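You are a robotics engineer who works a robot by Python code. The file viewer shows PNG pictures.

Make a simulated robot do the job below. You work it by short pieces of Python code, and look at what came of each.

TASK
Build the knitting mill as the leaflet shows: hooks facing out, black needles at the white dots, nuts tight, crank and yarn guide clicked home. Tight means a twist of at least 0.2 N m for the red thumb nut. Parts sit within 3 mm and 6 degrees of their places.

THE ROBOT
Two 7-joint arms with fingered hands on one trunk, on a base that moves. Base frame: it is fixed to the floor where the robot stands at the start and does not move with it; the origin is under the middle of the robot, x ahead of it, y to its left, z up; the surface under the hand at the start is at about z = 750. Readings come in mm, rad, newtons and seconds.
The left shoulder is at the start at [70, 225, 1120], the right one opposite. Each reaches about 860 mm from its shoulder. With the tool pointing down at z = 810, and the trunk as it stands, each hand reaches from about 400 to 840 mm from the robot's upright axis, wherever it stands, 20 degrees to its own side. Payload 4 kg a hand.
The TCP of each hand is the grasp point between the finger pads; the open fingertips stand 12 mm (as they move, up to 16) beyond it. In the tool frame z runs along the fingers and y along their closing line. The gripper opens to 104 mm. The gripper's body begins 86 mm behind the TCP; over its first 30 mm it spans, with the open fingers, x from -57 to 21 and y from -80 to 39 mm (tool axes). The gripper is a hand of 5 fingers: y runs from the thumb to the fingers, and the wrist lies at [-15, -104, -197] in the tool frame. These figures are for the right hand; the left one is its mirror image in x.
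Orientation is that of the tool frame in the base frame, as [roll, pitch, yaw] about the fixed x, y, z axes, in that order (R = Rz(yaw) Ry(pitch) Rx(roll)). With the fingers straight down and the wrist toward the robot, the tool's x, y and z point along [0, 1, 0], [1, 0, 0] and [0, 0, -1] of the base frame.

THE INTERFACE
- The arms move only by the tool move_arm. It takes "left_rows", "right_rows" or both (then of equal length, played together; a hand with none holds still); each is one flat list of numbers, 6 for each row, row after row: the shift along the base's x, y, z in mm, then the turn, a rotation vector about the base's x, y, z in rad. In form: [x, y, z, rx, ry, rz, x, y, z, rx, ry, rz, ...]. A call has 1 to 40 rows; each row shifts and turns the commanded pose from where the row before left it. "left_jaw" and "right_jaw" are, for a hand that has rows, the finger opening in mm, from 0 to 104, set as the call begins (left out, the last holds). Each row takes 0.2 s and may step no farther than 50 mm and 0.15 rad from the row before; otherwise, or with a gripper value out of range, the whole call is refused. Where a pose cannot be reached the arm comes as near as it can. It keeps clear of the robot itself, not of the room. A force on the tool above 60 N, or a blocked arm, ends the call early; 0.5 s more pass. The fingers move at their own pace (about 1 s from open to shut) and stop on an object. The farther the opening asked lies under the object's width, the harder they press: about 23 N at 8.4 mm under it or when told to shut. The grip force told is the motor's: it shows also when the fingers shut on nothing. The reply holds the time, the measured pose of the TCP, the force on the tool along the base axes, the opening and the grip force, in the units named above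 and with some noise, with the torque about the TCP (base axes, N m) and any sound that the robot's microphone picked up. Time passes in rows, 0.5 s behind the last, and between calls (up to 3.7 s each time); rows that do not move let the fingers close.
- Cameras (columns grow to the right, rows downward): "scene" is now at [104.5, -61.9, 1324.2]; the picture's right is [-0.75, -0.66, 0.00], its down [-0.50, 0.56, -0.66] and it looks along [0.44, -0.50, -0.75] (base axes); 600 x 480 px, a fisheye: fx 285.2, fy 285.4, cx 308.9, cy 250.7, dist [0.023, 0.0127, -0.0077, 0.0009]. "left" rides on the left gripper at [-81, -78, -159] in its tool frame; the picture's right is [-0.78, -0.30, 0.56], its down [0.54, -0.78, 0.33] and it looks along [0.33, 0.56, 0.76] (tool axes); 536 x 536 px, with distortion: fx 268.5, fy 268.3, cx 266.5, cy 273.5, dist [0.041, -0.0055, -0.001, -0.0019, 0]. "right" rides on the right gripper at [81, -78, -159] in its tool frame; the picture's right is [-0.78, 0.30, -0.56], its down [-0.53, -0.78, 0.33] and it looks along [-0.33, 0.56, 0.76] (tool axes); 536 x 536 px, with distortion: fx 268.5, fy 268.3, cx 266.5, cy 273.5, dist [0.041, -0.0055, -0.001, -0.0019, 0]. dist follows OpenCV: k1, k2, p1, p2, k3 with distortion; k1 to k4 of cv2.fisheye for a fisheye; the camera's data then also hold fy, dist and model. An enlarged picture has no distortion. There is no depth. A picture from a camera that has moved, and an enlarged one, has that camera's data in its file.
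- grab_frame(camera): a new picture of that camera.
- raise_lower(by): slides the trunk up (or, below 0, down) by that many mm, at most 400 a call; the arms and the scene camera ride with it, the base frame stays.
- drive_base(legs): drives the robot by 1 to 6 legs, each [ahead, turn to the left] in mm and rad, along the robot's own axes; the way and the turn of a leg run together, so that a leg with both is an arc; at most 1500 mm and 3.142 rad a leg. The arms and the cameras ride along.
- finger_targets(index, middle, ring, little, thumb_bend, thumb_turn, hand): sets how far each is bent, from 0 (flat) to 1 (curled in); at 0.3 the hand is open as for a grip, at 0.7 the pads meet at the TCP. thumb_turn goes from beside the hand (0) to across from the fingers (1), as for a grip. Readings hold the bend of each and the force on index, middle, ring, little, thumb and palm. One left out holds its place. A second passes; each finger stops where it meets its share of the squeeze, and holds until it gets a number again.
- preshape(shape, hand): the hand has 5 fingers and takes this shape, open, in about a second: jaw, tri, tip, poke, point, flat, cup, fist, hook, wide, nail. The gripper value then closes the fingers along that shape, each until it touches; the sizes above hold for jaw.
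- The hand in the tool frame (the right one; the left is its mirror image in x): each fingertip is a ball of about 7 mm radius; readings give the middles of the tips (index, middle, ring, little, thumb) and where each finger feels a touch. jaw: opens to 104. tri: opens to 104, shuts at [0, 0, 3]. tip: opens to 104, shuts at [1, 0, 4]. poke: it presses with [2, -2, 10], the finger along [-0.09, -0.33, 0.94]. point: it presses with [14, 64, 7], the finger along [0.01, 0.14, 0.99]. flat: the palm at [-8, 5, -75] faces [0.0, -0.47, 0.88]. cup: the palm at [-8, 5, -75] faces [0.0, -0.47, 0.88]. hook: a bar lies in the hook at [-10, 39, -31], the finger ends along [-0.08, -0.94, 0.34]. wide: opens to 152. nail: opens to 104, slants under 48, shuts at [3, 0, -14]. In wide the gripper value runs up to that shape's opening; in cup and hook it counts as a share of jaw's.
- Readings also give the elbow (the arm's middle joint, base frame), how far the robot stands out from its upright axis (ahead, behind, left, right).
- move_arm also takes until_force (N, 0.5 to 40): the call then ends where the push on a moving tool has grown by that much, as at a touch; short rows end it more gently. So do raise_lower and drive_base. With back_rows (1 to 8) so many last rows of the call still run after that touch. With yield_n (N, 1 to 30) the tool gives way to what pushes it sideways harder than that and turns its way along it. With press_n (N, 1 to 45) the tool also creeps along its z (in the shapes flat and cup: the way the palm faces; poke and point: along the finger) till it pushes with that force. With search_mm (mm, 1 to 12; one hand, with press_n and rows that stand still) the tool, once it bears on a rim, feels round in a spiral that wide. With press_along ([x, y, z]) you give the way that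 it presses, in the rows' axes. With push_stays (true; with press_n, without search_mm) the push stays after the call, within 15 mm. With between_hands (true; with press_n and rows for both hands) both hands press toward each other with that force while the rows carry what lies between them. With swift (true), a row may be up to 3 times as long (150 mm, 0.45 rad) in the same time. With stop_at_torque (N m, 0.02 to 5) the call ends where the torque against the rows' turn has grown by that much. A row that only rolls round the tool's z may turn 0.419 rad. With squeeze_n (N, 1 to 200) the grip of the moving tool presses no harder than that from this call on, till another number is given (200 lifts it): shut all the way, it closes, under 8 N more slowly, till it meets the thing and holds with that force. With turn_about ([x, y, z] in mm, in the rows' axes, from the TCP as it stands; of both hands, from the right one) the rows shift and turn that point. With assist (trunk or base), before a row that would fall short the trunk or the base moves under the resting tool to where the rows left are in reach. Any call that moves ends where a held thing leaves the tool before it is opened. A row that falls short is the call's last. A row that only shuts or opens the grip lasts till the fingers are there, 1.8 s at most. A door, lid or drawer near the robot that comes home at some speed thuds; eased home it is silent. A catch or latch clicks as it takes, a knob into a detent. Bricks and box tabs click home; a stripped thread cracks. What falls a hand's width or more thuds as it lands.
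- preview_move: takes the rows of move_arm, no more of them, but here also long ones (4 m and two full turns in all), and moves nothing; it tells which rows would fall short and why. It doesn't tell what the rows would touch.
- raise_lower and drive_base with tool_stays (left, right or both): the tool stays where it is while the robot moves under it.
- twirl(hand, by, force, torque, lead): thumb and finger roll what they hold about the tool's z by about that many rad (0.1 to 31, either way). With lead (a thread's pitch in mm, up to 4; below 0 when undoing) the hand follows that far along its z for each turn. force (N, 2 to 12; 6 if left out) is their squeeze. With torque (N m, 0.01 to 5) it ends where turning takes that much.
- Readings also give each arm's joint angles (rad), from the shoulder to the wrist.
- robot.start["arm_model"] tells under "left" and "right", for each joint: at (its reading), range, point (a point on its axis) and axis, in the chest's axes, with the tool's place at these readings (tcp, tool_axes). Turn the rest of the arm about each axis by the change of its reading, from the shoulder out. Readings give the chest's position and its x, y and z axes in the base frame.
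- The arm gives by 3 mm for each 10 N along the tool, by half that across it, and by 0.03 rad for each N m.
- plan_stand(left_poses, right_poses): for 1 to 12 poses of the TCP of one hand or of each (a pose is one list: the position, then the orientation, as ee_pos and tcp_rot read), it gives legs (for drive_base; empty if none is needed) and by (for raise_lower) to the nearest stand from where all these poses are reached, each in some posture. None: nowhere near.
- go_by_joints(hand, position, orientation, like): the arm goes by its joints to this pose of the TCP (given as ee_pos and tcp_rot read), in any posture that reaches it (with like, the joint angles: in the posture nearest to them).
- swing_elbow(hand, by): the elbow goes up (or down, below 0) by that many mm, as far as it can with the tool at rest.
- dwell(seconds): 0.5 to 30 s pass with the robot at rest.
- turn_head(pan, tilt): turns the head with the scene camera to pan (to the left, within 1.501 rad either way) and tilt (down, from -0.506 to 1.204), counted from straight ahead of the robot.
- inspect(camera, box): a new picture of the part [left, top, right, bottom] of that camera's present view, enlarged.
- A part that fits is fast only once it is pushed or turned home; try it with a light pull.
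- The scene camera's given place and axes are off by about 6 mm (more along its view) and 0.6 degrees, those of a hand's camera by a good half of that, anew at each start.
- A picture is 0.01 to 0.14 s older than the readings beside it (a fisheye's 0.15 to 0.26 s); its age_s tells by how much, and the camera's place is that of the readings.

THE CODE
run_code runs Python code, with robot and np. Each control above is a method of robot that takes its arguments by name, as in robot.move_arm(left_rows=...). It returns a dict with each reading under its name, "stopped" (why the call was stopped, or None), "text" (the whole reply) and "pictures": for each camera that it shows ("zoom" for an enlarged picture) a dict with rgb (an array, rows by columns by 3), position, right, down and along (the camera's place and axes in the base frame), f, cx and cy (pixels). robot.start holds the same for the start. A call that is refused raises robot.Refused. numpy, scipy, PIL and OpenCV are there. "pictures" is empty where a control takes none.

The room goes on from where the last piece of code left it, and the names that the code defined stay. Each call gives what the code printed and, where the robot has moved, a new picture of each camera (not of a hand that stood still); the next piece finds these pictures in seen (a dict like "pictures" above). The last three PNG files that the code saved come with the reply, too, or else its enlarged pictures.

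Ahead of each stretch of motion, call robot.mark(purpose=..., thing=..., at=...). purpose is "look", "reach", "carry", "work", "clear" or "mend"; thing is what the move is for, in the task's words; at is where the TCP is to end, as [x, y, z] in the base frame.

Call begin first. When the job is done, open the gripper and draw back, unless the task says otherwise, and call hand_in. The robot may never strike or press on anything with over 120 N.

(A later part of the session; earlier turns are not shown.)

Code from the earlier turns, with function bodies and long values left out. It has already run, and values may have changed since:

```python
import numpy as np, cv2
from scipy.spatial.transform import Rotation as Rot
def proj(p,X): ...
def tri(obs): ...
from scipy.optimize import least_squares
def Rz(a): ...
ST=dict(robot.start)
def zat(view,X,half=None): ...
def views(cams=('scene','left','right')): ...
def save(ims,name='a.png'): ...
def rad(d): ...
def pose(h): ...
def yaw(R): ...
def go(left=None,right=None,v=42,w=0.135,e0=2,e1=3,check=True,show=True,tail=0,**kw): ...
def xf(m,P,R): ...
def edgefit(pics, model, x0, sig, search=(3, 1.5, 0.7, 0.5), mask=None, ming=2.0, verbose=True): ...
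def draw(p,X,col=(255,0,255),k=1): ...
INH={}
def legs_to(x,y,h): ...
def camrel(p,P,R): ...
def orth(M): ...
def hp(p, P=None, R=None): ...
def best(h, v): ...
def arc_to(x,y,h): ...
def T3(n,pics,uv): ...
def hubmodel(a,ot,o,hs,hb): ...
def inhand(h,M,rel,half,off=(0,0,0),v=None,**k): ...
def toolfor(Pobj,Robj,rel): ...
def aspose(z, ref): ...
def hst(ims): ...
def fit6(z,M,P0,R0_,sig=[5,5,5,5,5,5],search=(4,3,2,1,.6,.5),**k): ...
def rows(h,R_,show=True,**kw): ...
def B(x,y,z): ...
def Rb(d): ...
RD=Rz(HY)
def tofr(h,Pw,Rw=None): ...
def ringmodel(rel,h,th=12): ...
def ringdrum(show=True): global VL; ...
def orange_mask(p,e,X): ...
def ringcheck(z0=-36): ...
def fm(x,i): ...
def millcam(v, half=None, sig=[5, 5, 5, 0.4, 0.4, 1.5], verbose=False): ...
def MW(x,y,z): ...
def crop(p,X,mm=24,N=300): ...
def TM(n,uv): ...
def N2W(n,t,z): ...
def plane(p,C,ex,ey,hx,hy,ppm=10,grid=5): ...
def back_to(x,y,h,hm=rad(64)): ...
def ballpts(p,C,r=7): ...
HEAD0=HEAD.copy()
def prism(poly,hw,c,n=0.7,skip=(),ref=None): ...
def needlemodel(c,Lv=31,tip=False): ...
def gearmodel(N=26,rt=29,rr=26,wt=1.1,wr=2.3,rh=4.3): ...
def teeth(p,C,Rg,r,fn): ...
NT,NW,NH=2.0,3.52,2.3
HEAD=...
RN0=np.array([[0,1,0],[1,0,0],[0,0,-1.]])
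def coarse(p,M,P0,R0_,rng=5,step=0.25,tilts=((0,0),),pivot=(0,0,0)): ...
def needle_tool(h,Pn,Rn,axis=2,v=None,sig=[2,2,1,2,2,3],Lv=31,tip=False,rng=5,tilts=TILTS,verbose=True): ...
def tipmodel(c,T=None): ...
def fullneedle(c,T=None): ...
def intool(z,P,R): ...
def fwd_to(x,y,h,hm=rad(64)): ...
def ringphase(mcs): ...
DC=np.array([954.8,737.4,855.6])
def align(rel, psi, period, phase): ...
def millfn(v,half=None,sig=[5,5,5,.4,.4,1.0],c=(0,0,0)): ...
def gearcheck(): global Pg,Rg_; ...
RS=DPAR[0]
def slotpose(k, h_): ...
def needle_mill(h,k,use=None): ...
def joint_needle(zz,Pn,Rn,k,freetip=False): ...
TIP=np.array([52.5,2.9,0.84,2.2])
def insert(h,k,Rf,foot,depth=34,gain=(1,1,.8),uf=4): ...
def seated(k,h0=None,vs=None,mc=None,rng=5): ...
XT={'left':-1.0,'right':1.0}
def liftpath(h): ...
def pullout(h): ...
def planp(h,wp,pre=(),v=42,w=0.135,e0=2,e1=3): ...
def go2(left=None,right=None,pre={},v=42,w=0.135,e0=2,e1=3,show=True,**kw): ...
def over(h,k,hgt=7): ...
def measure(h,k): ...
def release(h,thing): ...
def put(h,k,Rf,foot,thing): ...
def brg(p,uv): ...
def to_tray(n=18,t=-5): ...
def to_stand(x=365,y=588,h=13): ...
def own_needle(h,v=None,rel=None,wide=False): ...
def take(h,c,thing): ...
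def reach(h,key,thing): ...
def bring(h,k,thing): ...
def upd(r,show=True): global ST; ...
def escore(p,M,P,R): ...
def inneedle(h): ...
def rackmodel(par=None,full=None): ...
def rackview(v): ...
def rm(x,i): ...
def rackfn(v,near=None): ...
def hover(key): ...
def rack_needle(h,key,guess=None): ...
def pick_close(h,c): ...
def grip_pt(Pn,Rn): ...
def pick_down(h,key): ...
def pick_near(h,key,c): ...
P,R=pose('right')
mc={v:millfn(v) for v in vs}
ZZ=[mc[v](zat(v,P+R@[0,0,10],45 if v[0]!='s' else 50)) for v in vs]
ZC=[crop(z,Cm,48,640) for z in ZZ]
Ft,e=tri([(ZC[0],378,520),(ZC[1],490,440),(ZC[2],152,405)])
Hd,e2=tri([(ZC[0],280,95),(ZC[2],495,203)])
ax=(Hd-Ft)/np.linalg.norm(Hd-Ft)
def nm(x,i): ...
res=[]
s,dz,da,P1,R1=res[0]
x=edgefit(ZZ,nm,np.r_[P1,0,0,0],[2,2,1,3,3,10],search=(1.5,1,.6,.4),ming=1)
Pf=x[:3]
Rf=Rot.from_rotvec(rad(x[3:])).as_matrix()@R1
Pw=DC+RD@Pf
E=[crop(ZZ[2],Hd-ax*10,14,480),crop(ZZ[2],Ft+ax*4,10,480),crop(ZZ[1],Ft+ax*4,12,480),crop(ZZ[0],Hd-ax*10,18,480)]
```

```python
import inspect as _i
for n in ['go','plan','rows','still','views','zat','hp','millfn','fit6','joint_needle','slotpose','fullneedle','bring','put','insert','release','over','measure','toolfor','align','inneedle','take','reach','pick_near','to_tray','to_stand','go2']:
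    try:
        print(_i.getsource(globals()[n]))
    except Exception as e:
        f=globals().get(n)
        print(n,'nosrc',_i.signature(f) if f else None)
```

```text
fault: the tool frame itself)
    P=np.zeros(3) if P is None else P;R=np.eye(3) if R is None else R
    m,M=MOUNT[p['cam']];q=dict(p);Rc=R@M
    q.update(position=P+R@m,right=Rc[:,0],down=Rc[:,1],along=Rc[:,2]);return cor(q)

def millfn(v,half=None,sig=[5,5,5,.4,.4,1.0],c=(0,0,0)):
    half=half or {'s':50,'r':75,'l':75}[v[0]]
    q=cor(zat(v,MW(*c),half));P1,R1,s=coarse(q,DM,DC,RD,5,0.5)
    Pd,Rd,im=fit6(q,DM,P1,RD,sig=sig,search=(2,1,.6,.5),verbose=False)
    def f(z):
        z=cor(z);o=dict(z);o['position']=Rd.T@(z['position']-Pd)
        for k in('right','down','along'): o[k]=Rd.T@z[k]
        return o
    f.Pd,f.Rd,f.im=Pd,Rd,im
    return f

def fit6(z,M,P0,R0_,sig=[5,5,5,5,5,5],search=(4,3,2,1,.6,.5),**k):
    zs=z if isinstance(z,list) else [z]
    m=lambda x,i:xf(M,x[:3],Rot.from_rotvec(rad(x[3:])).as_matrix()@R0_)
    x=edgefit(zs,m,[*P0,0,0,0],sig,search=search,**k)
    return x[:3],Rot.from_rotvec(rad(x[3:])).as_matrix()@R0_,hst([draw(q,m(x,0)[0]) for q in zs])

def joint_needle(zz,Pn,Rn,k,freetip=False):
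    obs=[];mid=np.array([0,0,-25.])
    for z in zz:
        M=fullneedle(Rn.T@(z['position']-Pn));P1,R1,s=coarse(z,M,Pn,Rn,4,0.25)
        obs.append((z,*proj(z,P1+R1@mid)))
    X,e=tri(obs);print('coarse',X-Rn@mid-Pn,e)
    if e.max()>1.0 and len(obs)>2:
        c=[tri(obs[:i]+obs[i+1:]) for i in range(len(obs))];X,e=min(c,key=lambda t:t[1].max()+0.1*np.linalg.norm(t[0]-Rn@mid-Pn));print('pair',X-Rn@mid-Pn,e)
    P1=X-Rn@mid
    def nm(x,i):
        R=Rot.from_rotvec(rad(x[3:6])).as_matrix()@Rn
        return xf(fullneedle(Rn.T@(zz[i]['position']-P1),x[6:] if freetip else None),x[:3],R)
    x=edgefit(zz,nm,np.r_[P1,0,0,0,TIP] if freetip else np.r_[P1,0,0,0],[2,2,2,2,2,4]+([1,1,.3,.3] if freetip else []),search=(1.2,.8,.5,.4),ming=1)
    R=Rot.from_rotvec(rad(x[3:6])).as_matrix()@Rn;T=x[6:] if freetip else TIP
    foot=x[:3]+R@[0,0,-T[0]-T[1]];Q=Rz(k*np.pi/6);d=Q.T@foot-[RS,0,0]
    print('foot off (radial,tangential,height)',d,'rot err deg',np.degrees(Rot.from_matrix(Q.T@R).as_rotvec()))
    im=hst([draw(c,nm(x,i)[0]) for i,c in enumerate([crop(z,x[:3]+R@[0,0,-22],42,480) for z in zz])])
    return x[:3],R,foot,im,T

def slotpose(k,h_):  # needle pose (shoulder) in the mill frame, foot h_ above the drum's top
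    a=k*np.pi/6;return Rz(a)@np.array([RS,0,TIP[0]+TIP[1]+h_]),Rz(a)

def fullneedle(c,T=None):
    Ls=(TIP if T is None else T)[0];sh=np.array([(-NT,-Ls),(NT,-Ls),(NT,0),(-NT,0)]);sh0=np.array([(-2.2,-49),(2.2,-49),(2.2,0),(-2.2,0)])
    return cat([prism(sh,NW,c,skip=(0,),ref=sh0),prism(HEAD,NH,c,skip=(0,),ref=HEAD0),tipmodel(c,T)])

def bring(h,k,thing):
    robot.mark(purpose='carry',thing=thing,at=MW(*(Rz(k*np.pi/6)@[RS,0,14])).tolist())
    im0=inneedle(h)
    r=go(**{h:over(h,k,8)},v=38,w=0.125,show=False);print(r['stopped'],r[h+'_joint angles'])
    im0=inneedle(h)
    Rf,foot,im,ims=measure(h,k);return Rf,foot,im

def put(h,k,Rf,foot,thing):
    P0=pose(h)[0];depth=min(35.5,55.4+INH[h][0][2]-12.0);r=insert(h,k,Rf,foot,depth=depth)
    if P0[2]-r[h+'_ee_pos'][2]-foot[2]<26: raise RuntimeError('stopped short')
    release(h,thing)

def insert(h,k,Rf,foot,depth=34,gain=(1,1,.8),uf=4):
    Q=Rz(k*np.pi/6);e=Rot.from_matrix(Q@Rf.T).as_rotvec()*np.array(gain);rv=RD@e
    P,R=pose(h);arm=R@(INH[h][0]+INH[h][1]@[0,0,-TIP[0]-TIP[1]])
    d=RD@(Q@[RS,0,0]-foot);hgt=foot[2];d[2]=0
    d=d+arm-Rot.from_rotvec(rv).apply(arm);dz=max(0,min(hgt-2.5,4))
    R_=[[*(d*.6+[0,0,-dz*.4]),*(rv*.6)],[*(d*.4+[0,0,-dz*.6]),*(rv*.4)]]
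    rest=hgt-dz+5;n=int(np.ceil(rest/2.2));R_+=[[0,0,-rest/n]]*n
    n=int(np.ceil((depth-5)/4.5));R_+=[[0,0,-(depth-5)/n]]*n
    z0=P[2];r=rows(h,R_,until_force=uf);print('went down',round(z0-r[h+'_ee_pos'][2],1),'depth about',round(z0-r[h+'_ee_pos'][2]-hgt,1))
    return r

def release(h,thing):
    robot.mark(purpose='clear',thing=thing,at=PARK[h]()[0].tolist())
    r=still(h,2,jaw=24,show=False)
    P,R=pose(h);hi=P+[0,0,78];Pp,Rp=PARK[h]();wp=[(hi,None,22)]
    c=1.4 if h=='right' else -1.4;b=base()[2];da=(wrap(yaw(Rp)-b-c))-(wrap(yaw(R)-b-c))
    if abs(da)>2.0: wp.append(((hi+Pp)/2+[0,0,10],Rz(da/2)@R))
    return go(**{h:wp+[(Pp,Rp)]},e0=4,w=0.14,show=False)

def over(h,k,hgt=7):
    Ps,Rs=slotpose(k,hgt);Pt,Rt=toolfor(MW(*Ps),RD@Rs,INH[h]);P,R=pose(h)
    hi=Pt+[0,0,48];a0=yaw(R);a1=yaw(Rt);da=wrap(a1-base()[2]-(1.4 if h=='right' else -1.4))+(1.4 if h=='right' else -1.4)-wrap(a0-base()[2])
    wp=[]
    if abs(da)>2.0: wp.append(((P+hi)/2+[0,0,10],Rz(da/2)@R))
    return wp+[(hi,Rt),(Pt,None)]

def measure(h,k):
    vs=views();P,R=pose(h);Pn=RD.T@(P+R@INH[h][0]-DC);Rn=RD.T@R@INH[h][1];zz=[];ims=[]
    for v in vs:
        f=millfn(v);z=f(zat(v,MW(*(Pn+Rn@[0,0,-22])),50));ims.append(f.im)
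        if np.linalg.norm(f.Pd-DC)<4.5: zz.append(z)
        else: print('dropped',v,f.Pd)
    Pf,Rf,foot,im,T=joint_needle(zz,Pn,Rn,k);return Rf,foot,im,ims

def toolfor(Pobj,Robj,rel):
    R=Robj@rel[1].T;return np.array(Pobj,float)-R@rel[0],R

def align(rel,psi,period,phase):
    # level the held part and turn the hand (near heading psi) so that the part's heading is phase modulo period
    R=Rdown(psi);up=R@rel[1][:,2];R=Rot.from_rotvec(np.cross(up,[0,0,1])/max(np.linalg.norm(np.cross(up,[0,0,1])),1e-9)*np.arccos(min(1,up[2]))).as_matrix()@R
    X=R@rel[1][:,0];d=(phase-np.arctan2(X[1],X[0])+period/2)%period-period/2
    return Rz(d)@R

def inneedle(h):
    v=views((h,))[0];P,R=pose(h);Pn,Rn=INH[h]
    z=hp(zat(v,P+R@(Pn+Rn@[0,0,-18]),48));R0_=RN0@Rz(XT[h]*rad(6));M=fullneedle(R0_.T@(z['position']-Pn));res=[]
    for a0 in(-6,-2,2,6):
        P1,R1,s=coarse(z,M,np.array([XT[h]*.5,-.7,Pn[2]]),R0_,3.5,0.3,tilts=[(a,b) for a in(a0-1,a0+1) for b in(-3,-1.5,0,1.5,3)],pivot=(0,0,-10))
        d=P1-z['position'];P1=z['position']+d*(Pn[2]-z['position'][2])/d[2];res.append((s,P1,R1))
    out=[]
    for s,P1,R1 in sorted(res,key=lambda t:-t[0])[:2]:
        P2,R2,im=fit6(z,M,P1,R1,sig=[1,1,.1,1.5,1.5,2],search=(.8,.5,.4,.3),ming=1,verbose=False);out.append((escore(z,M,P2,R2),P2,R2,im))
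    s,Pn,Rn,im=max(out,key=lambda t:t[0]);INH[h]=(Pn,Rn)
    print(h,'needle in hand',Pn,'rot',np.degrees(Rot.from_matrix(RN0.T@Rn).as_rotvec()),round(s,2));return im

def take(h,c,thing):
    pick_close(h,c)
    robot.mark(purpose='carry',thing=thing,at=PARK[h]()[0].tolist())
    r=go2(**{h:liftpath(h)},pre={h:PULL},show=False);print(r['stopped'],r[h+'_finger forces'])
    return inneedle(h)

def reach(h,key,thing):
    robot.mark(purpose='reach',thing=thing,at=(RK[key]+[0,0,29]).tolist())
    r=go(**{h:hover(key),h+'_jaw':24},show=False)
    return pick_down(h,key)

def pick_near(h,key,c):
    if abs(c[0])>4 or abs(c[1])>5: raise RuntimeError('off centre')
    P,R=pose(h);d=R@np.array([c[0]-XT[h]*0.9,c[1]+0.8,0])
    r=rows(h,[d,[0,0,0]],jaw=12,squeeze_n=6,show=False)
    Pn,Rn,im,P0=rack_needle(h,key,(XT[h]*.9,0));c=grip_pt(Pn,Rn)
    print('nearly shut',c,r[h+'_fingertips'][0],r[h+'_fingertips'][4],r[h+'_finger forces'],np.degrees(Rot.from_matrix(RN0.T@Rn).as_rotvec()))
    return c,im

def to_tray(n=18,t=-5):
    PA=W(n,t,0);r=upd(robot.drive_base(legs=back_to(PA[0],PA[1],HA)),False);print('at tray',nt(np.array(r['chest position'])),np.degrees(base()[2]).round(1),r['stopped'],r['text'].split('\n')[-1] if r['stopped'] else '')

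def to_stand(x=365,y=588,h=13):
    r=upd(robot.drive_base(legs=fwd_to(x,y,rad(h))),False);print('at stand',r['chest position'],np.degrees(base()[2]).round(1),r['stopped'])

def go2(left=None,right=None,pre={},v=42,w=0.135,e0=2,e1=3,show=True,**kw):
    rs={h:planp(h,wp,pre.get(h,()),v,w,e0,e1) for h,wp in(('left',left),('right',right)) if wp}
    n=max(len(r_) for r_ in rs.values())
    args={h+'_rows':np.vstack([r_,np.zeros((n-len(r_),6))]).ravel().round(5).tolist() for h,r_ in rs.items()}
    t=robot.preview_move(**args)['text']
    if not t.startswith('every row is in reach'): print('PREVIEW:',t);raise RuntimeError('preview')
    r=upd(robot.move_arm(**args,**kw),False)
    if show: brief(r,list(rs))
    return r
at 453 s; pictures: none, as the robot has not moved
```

```python
for n in ['edgefit','coarse','upd','brief','pose','best']:
    pass
print('HEAD',HEAD,'HEAD0',HEAD0,'NH',NH,'NW',NW,'NT',NT,'TIP',TIP,'RN0',RN0,'XT',XT)
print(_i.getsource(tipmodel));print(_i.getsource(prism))
print(ST['right_fingertips'],ST['right_finger forces'],ST['right_joint angles'])
print([k for k in ST.keys()])
r1=robot.grab_frame(camera='right');r2=robot.grab_frame(camera='scene');r3=robot.grab_frame(camera='left')
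save([r1['pictures']['right']['rgb'],r2['pictures']['scene']['rgb'],r3['pictures']['left']['rgb']],'a.png')
save(E,'b.png')
```

```text
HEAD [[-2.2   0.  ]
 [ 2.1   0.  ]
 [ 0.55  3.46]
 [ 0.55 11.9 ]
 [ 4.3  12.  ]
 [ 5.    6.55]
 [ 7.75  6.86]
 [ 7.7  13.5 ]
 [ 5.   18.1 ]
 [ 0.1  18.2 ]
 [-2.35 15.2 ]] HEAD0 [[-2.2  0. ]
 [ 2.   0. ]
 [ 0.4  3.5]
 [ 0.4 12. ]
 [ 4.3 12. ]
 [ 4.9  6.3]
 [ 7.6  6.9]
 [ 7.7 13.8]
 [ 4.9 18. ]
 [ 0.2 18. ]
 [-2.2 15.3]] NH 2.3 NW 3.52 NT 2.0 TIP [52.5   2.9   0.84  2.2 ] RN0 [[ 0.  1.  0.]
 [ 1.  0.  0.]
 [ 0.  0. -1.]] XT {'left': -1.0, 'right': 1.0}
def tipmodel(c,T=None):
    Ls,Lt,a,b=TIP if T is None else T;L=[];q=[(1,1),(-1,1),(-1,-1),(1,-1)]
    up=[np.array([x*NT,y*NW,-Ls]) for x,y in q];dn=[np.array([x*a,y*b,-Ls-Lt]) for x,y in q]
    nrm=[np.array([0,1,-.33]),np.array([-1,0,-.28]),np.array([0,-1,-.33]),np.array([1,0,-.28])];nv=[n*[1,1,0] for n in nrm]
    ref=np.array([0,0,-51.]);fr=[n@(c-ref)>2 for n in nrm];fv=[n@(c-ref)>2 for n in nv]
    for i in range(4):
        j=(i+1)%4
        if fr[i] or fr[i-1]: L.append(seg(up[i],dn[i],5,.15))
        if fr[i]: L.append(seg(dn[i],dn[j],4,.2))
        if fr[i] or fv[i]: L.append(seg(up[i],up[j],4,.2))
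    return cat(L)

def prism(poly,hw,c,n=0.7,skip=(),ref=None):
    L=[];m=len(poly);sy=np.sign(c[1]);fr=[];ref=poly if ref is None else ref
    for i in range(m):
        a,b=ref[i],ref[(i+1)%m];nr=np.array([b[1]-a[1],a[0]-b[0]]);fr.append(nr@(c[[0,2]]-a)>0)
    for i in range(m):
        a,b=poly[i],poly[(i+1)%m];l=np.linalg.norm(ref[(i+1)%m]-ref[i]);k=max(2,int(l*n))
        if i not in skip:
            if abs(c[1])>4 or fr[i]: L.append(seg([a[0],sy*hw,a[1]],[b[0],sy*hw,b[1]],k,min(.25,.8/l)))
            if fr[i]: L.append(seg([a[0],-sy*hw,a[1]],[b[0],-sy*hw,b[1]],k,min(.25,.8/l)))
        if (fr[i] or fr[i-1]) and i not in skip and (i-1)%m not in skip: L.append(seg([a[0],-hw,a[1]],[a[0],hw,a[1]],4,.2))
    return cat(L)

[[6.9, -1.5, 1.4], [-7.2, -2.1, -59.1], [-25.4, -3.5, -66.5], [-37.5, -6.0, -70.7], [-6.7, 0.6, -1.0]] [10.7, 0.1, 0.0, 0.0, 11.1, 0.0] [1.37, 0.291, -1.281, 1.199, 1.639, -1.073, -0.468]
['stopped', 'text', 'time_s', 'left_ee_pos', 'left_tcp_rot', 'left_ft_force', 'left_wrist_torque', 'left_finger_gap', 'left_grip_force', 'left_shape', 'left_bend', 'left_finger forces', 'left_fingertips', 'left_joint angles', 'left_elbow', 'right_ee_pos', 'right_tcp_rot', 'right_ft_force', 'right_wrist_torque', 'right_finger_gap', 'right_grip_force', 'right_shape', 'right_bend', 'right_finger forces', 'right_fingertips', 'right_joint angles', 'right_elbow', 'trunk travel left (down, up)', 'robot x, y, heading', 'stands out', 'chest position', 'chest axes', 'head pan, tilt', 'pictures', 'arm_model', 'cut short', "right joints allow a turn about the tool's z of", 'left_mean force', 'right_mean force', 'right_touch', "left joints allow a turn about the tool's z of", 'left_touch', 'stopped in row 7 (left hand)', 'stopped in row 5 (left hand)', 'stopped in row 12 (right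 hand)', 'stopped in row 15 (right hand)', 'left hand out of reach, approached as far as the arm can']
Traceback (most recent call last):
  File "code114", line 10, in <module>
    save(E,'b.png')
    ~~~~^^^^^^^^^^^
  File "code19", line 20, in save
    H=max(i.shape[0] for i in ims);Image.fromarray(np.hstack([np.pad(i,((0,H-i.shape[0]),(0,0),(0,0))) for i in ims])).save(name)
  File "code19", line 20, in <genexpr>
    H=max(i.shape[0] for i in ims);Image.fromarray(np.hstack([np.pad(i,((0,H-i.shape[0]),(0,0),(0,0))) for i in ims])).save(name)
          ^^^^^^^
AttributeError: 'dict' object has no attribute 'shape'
at 453 s; pictures: a.png
```

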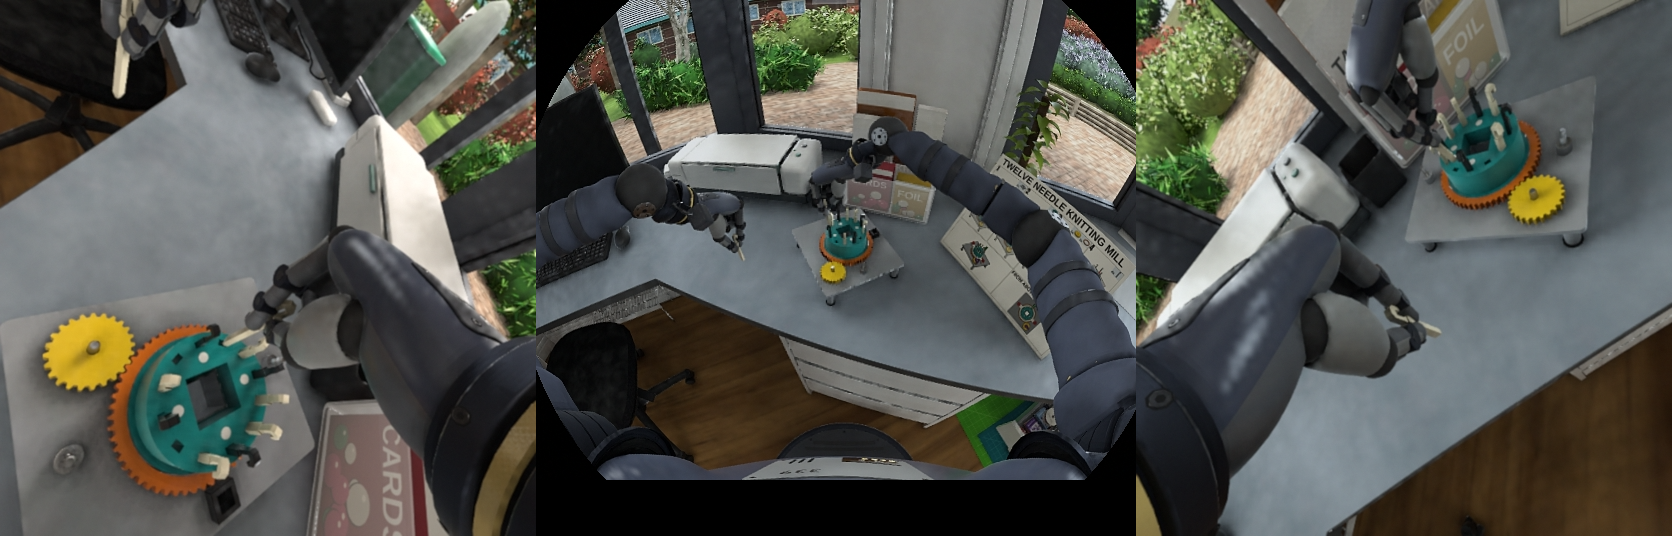

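```python
print(Pf,Rf,Ft,Hd)
vs=views();print(vs)
F={v:millfn(v) for v in vs}
for v in vs: print(v,F[v].Pd-DC)
ZZ=[F[v](zat(v,MW(-35,21,45),55)) for v in vs]
save([z['rgb'] for z in ZZ],'a.png')
save([hst([draw(z,xf(fullneedle(Rf.T@(z['position']-Pf)),Pf,Rf)[0]) for z in ZZ])],'b.png')
```

```text
[-35.13  26.49  64.61] [[-0.85  0.53 -0.03]
 [-0.53 -0.83  0.2 ]
 [ 0.09  0.19  0.98]] [-32.87  14.93  13.79] [-38.66  27.9   90.63]
['s130', 'l130', 'r130']
s130 [-2.11  0.26 -1.46]
l130 [-1.15  0.98  0.09]
r130 [-1.54 -0.17  1.63]
at 453 s; pictures: a.png, b.png
```

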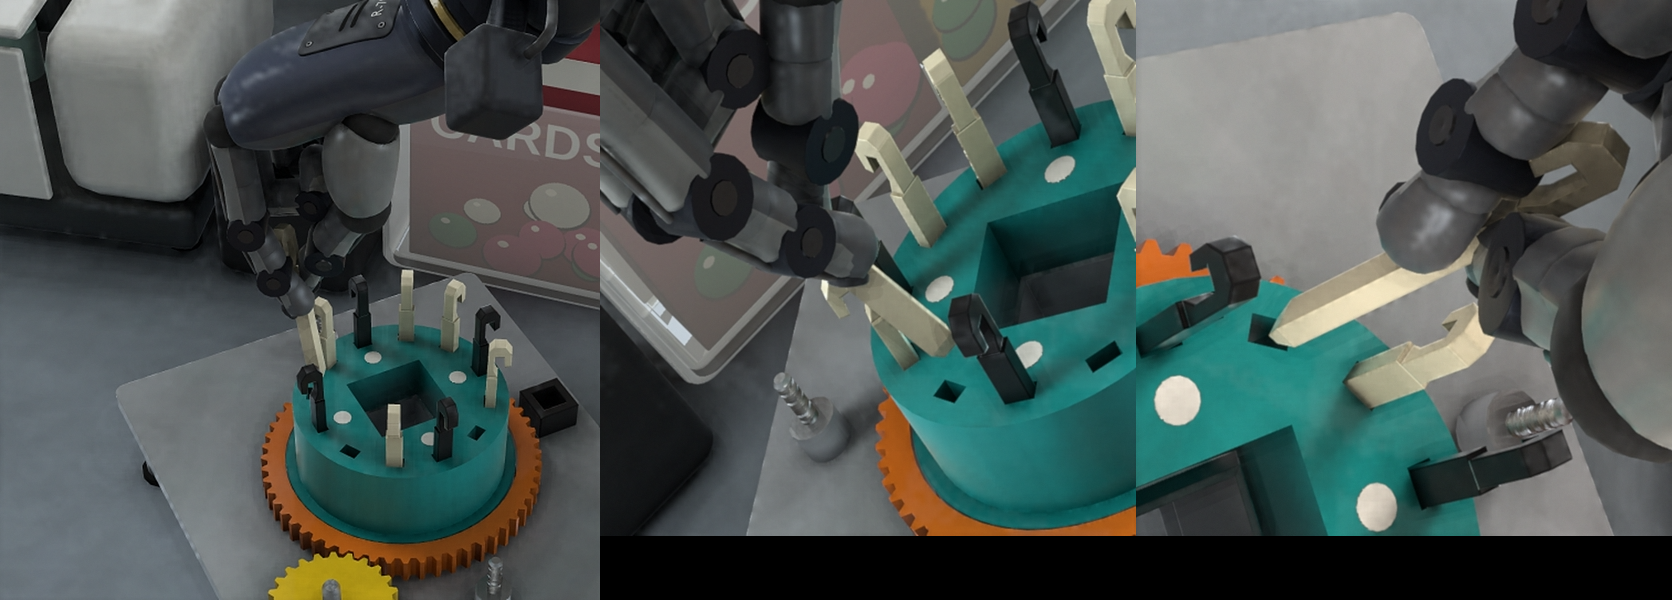

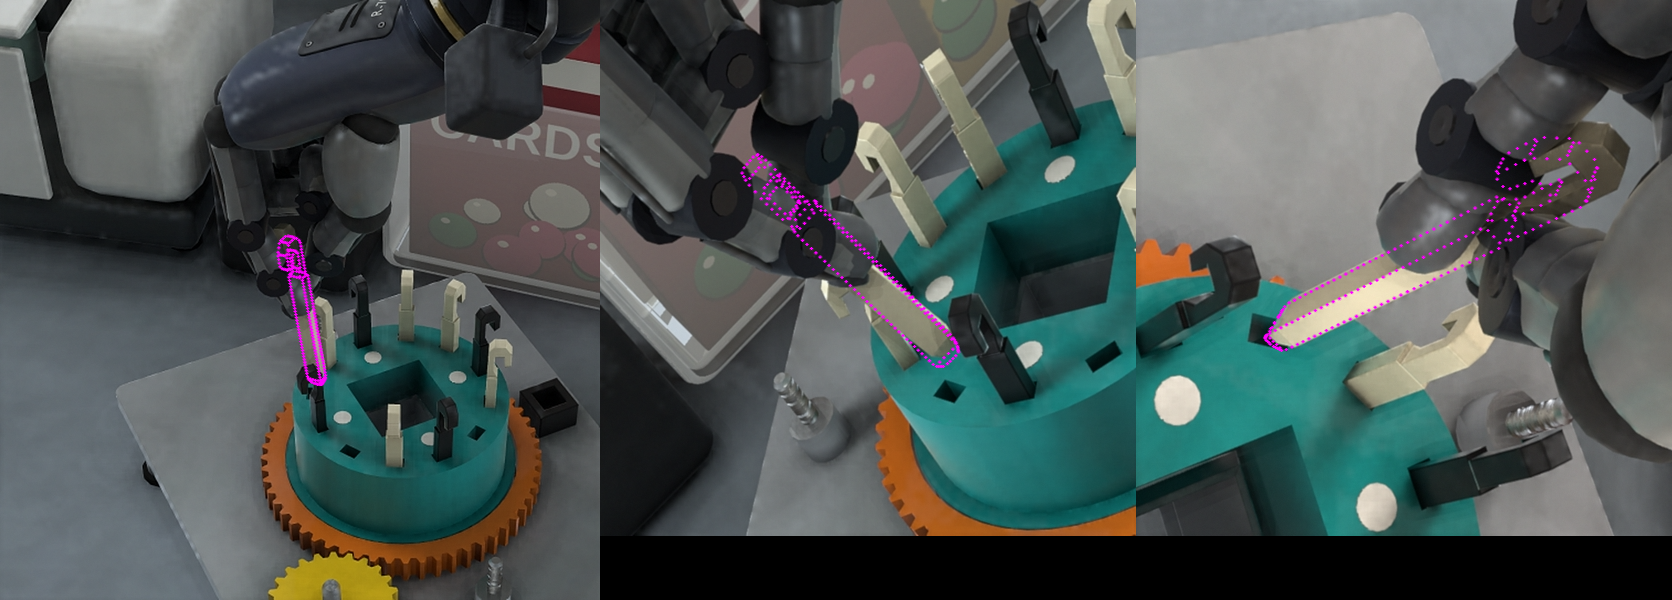

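```python
E=[F[vs[2]](zat(vs[2],MW(*Hd)+[0,0,-8],28)),F[vs[2]](zat(vs[2],MW(*Ft)+[0,0,12],28)),F[vs[1]](zat(vs[1],MW(*Ft)+[0,0,10],28)),F[vs[0]](zat(vs[0],MW(-36,22,55),25))]
def gam(im,g=0.6): return (255*(im/255.)**g).astype(np.uint8)
def ticks(im,s=50):
    im=np.ascontiguousarray(im).copy()
    for x in range(0,im.shape[1],s):
        for y in range(0,im.shape[0],s): cv2.drawMarker(im,(x,y),(255,0,255),cv2.MARKER_CROSS,5)
    return im
save([ticks(gam(E[0]['rgb'])),ticks(E[1]['rgb'])],'a.png');save([ticks(gam(E[2]['rgb'],.8)),ticks(gam(E[3]['rgb']))],'b.png')
print([e['rgb'].shape for e in E])
```

```text
[(536, 536, 3), (536, 536, 3), (536, 536, 3), (600, 600, 3)]
at 453 s; pictures: a.png, b.png
```

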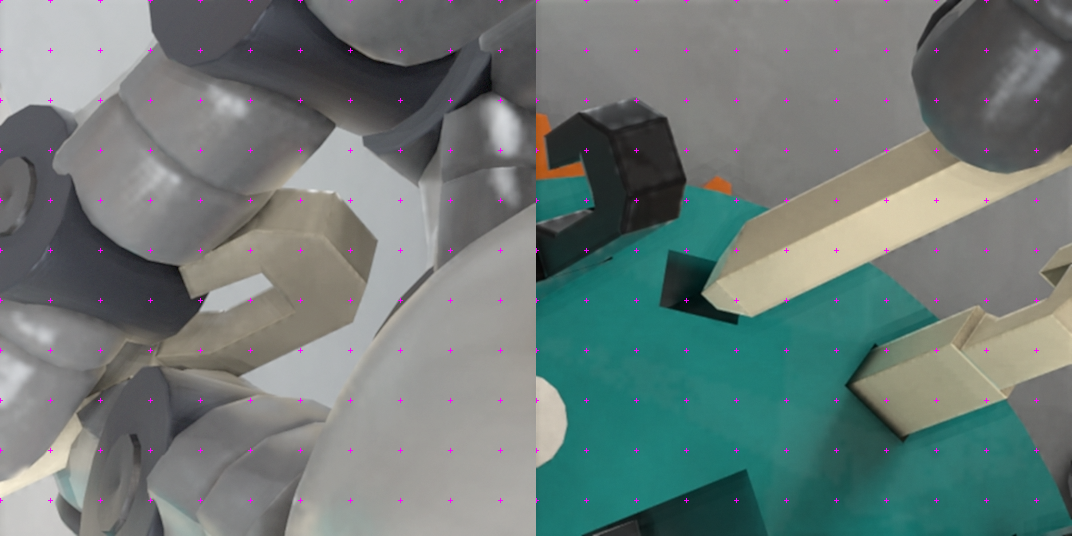

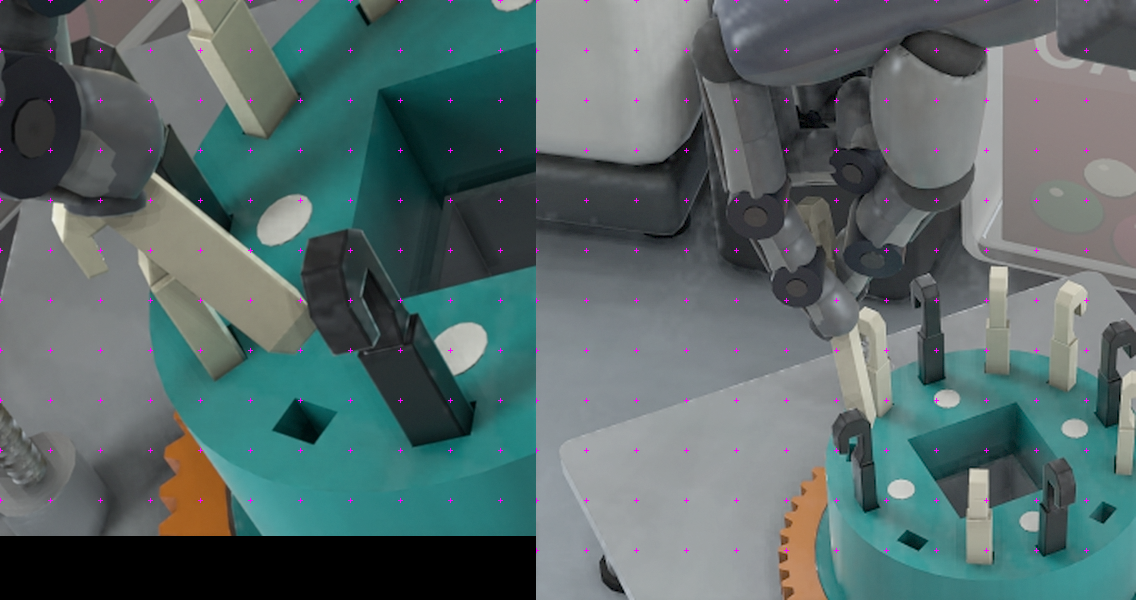

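```python
cr=Rf.T@(E[0]['position']-Pf);cl=Rf.T@(E[2]['position']-Pf);print(cr,cl)
sy=np.sign(cr[1]);Ls,Lt,ta,tb=TIP
ob=[(0,(5,sy*NH,6.55),(192,298)),(0,(7.75,sy*NH,6.86),(181,266)),(0,(7.7,sy*NH,13.5),(258,228)),(0,(5,sy*NH,18.1),(333,238)),(0,(.1,sy*NH,18.2),(366,283)),(0,(-2.35,sy*NH,15.2),(354,321)),(0,(4.3,sy*NH,12),(265,272)),(0,(.55,sy*NH,11.9),(295,315)),
(0,(7.7,-sy*NH,13.5),(277,190)),(0,(5,-sy*NH,18.1),(337,194)),(0,(.1,-sy*NH,18.2),(378,241)),
(1,(NT,-sy*NW,-Ls),(209,222)),(1,(NT,sy*NW,-Ls),(180,275)),(1,(-NT,sy*NW,-Ls),(217,316)),(1,(ta,sy*tb,-Ls-Lt),(166,293)),(1,(-ta,sy*tb,-Ls-Lt),(184,310)),
(2,(NT,-sy*NW,-Ls),(266,350)),(2,(NT,sy*NW,-Ls),(300,295)),(2,(ta,-sy*tb,-Ls-Lt),(292,354)),(3,(2.5,0,18.2),(274,200))]
def rs_(x):
    R=Rot.from_rotvec(rad(x[3:])).as_matrix()@Rf;o=[]
    for i,X,uv in ob:
        Xw=x[:3]+R@np.array(X);sc=E[i]['f']/((Xw-E[i]['position'])@E[i]['along']);o.append((proj(E[i],Xw)-uv)/sc)
    return np.concatenate(o)
s_=least_squares(rs_,np.r_[Pf+[0,0,5],0,0,0],loss='soft_l1',f_scale=.3);x=s_.x;P1=x[:3];R1=Rot.from_rotvec(rad(x[3:])).as_matrix()@Rf
print(x,rs_(x).reshape(-1,2).round(2).tolist());print(R1,'heading',np.degrees(np.arctan2(R1[1,0],R1[0,0])),'foot',P1+R1@[0,0,-55.4])
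save([draw(z,xf(fullneedle(R1.T@(z['position']-P1)),P1,R1)[0]) for z in E[:2]],'a.png');save([draw(z,xf(fullneedle(R1.T@(z['position']-P1)),P1,R1)[0]) for z in E[2:]],'b.png')
P,R=pose('right');print('in tool',R.T@(MW(*P1)-P),R.T@RD@R1)
```

```text
[ 64.91 132.19 122.38] [286.66  43.97 156.95]
[-35.3   29.78  67.83  -4.46   0.4    1.88] [[0.58, -0.13], [-0.13, 0.1], [-0.45, 0.24], [-0.41, -0.33], [0.36, -0.04], [0.33, 0.14], [0.01, 0.14], [0.13, -0.23], [-0.82, 0.12], [0.17, -0.07], [0.33, 0.03], [0.14, 0.04], [-0.17, 0.65], [-0.54, -0.09], [0.43, -0.13], [0.05, -0.44], [0.15, -0.08], [0.99, 1.04], [-0.62, -0.64], [-0.05, 0.41]]
[[-0.83  0.56 -0.03]
 [-0.55 -0.79  0.28]
 [ 0.13  0.25  0.96]] heading -146.57929747994817 foot [-33.68  14.41  14.63]
in tool [ -0.72   3.29 -10.66] [[ 0.97  0.2  -0.15]
 [ 0.24 -0.93  0.28]
 [-0.08 -0.3  -0.95]]
at 453 s; pictures: a.png, b.png
```

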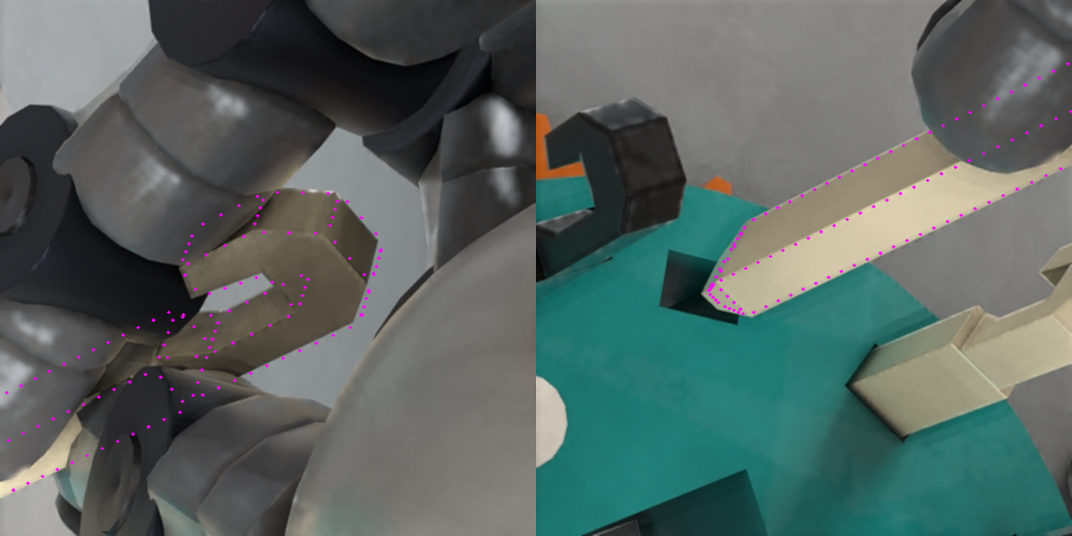

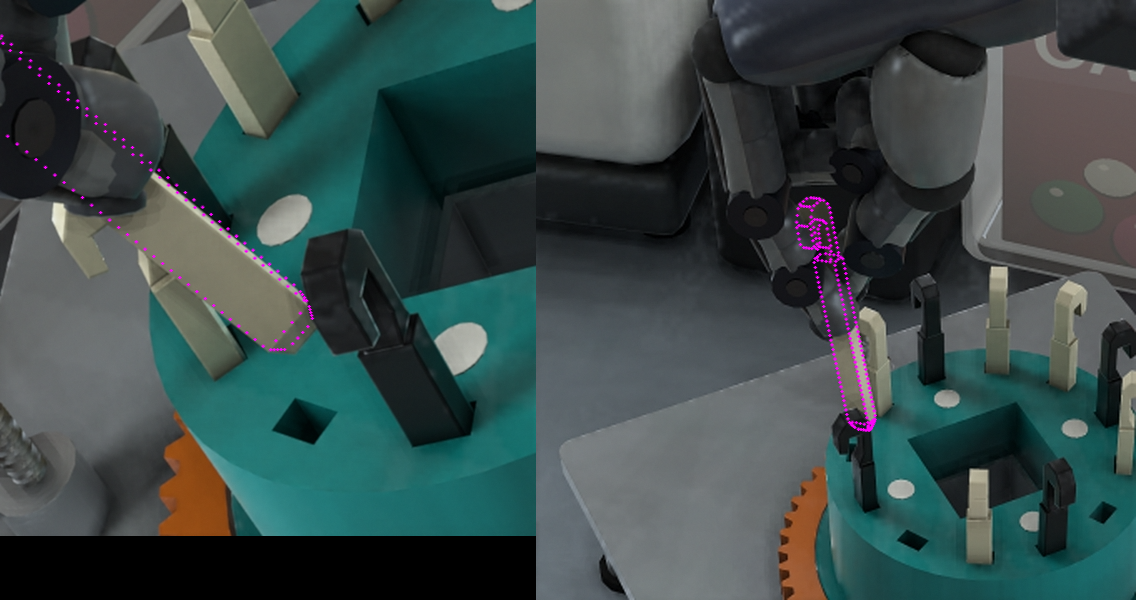

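```python
def sub(M,lo,hi):
    m=(M[0][:,2]>lo)&(M[0][:,2]<hi);return M[0][m],M[1][m]
def rolledfit(E,P1,R1,lim=[(6,20),(-60,-27),(-60,-27),(-48,-27)]):
    Ms=[sub(fullneedle(R1.T@(z['position']-P1)),*l) for z,l in zip(E,lim)]
    nm=lambda x,i: xf(Ms[i],x[:3],Rot.from_rotvec(rad(x[3:])).as_matrix()@R1)
    x=edgefit(E,nm,np.r_[P1,0,0,0],[2,2,2,2,2,4],search=(1,.7,.5,.4),ming=1)
    R=Rot.from_rotvec(rad(x[3:])).as_matrix()@R1
    return x[:3],R,[draw(z,nm(x,i)[0]) for i,z in enumerate(E)]
P2,R2,ims=rolledfit(E,P1,R1);print(R2,'heading',np.degrees(np.arctan2(R2[1,0],R2[0,0])),'foot',P2+R2@[0,0,-55.4])
save(ims[:2],'a.png');save(ims[2:],'b.png')
P,R=best('right',vs[2]);fr=F[vs[2]]
# in-hand pose by the hand's own registration
INH['right']=(R.T@(fr.Pd+fr.Rd@P2-P),R.T@fr.Rd@R2);print(INH['right'])
Ps,Rs=slotpose(7,8);Pt,Rt=toolfor(fr.Pd+fr.Rd@Ps,fr.Rd@Rs,INH['right']);print(Pt,np.degrees(yaw(Rt)),np.degrees(np.arccos(-Rt[2,2])),Rt)
# finger joints in the tool frame, for clearance
for nme,o in [('thumbIP',[(E[3],337,260),(E[0],125,480)]),('indexDIP',[(E[3],261,287),(E[2],32,128)])]:
    X,e=tri(o);print(nme,X,e,'tool',R.T@(fr.Pd+fr.Rd@X-P),'needle',R2.T@(X-P2))
```

```text
fit [-35.49  30.34  66.69  -0.76  -0.36  -0.71] sd [0.02 0.04 0.04 0.05 0.07 0.22] n 258 inl 183
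[[-0.83  0.55 -0.03]
 [-0.53 -0.79  0.29]
 [ 0.13  0.26  0.96]] heading -147.4039120097453 foot [-33.74  14.24  13.71]
(array([ -0.81,   3.61, -10.48]), array([[ 0.96,  0.21, -0.16],
       [ 0.25, -0.93,  0.28],
       [-0.09, -0.31, -0.95]]))
[916.77 750.08 909.63] 85.19130610654949 19.15419048779262 [[-0.98  0.08  0.19]
 [ 0.13  0.95  0.27]
 [-0.16  0.29 -0.94]]
thumbIP [-28.02  14.72  75.56] [0.15 0.15] tool [  5.74 -11.92 -20.2 ] needle [ 3.3  18.81  3.71]
indexDIP [-48.85  19.29  69.66] [0.45 0.45] tool [ 16.48   5.93 -12.77] needle [17.45  2.21  0.05]
at 453 s; pictures: a.png, b.png
```

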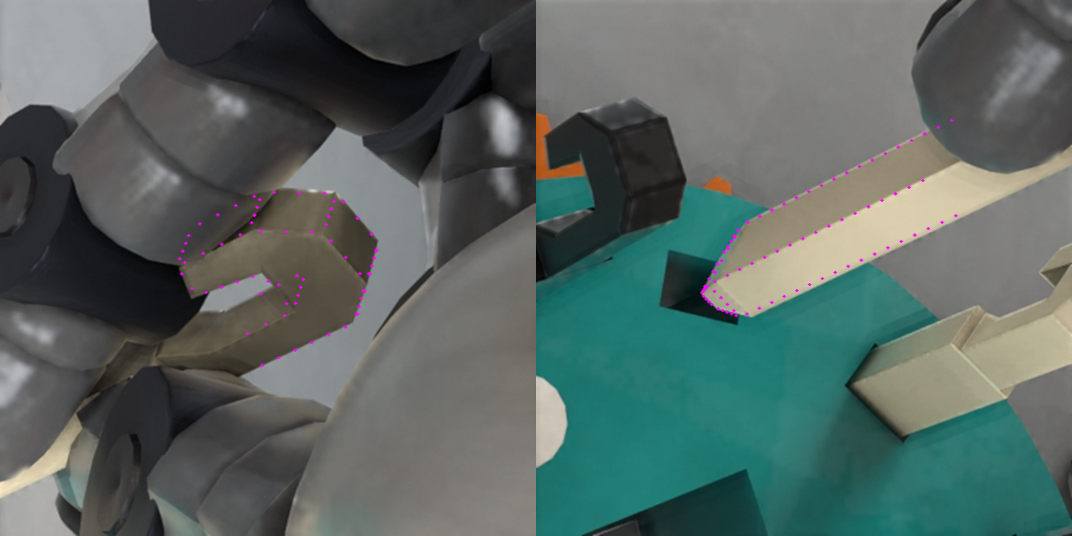

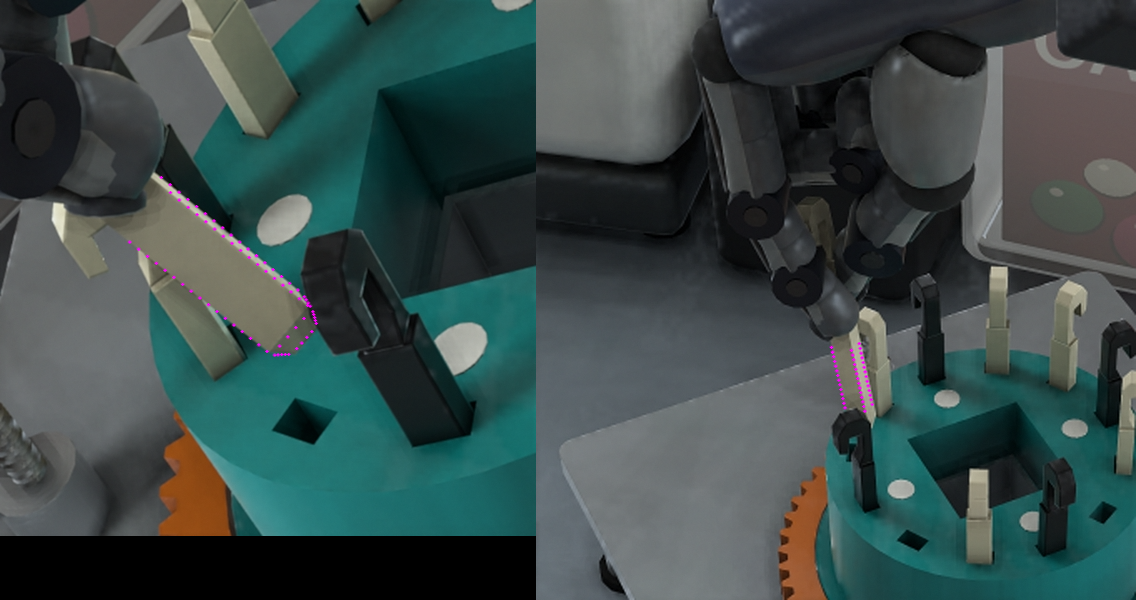

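```python
P,R=pose('right');Pb,Rb_=best('right',vs[2]);off=P-Pb
Rh=Rot.from_rotvec(Rot.from_matrix(Rs@R2.T).as_rotvec()*0.5).as_matrix()@R2
Pw,Rw=toolfor(fr.Pd+fr.Rd@(np.array([-24,-1,21.])+Rh@[0,0,55.4]),fr.Rd@Rh,INH['right'])
robot.mark(purpose='mend',thing='white needle',at=Pt.tolist())
r=go(right=[(Pw,Rw,12),(Pt,Rt)],v=9,w=0.04)
print(r['right_fingertips'])
def remeasure(h,lim=[(6,20),(-60,-27),(-60,-27),(-48,-27)]):
    global vs,F,E
    vs=views();F={v:millfn(v) for v in vs};print([(F[v].Pd-DC).round(1) for v in vs])
    P,R=best(h,vs[2]);fr=F[vs[2]];Pn=fr.Rd.T@(P+R@INH[h][0]-fr.Pd);Rn=fr.Rd.T@R@INH[h][1]
    hd=MW(*(Pn+Rn@[2,0,8]));ft=MW(*(Pn+Rn@[0,0,-45]))
    E=[F[vs[2]](zat(vs[2],hd,28)),F[vs[2]](zat(vs[2],ft,28)),F[vs[1]](zat(vs[1],ft,28)),F[vs[0]](zat(vs[0],(hd+ft)/2,25))]
    return Pn,Rn
Pn,Rn=remeasure('right');print(Pn,Pn+Rn@[0,0,-55.4])
ims=[draw(z,xf(fullneedle(Rn.T@(z['position']-Pn)),Pn,Rn)[0]) for z in E];save(ims[:2],'a.png');save(ims[2:],'b.png')
```

```text
t=456.4 stopped=None base=[366.4, 599.4, 0.243] chest=[363.2, 595.8, 1121.1]
 right: [915.2, 751.5, 909.9] yaw=85.0 tilt=19.5 F=[0.0, -0.7, -0.5] T=[0.0, 0.0, -0.01] gap=0.2 grip=14.0 ff=[10.8, 0.0, 0.0, 0.0, 11.3, 0.0] q=[1.23, 0.57, -1.28, 1.71, 1.3, -0.75, -0.19]
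 right joints allow a turn about the tool's z of: [2.967, -2.793]
[[6.9, -1.5, 1.4], [-7.2, -2.1, -59.1], [-25.4, -3.5, -66.5], [-37.5, -6.0, -70.7], [-7.1, 2.1, -1.2]]
[array([-2. ,  0.1,  0.5]), array([-1.3,  0.9, -0.2]), array([-0.5, -0.9,  0.5])]
[-37.   -20.61  65.51] [-37.35 -20.38  10.11]
at 456 s; pictures: scene, right, a.png, b.png
```

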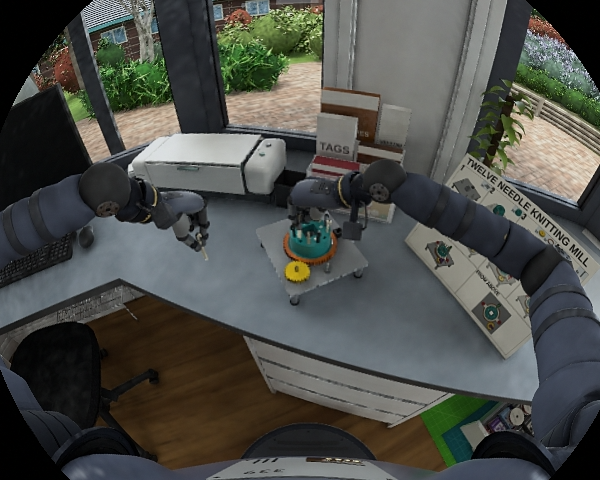

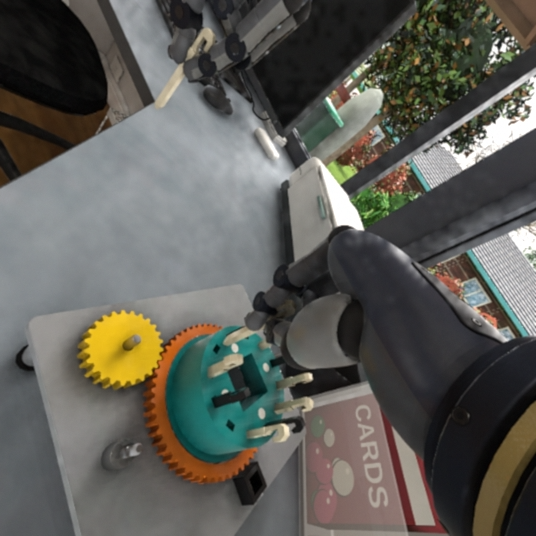

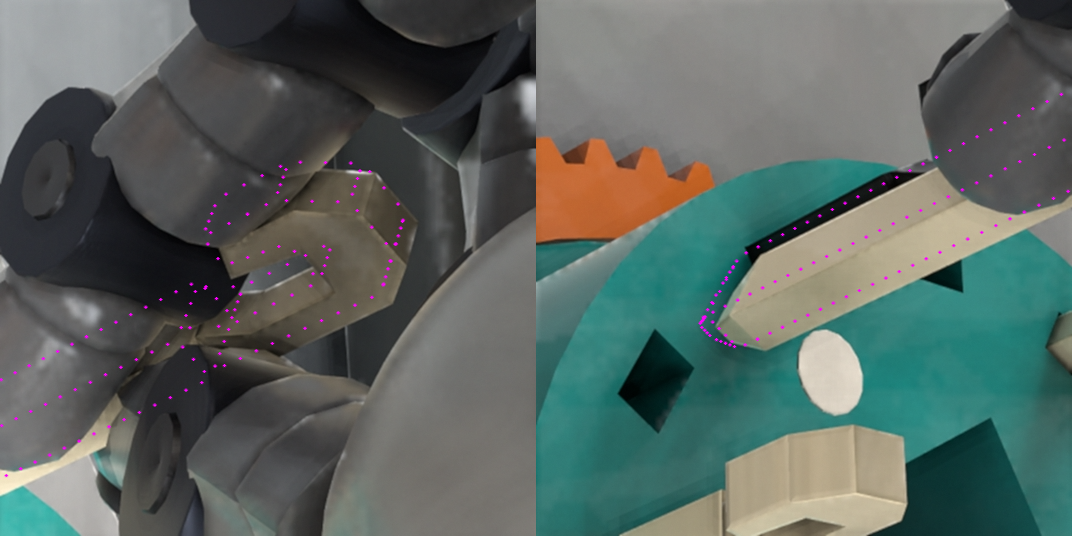

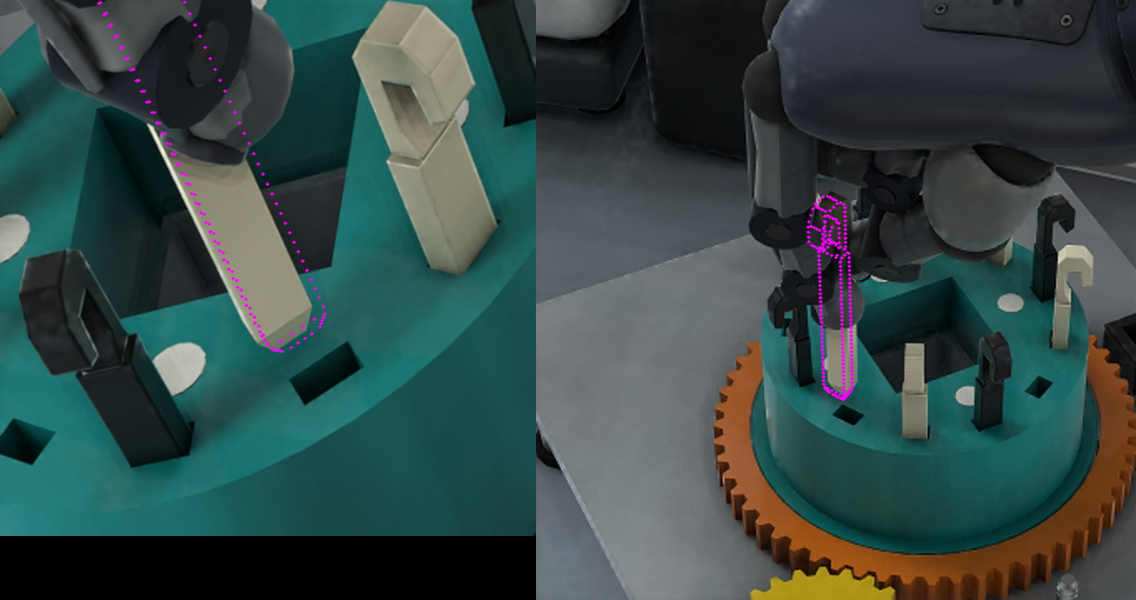

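```python
lim=[(6,20),(-60,-27),(-60,-27),(-54,-30)]
obs=[]
for z,l in zip(E[1:],lim[1:]):
    M=sub(fullneedle(Rn.T@(z['position']-Pn)),*l);Pc,Rc,s=coarse(z,M,Pn,Rn,3,0.2);obs.append((z,*proj(z,Pc+Rn@[0,0,-50])))
X,e=tri(obs);print(X,e)
P1=X-Rn@[0,0,-50]
P2,R2,ims=rolledfit(E,P1,Rn,lim);P2,R2,ims=rolledfit(E,P2,R2,lim)
foot=P2+R2@[0,0,-55.4];Q=Rz(7*np.pi/6);print('foot off',Q.T@foot-[RS,0,0],'rot',np.degrees(Rot.from_matrix(Q.T@R2).as_rotvec()))
save(ims[:2],'a.png');save(ims[2:],'b.png')
```

```text
[-36.25 -19.24  15.3 ] [0.54 0.45 0.91]
fit [-36.12 -19.28  65.51   0.24   0.28   1.62] sd [0.02 0.04 0.03 0.05 0.02 0.22] n 267 inl 164
fit [-36.13 -19.28  65.51   0.    -0.01   0.16] sd [0.02 0.04 0.03 0.05 0.03 0.22] n 261 inl 157
foot off [ 1.41 -2.05 10.11] rot [-0.72 -0.31  1.51]
at 456 s; pictures: a.png, b.png
```

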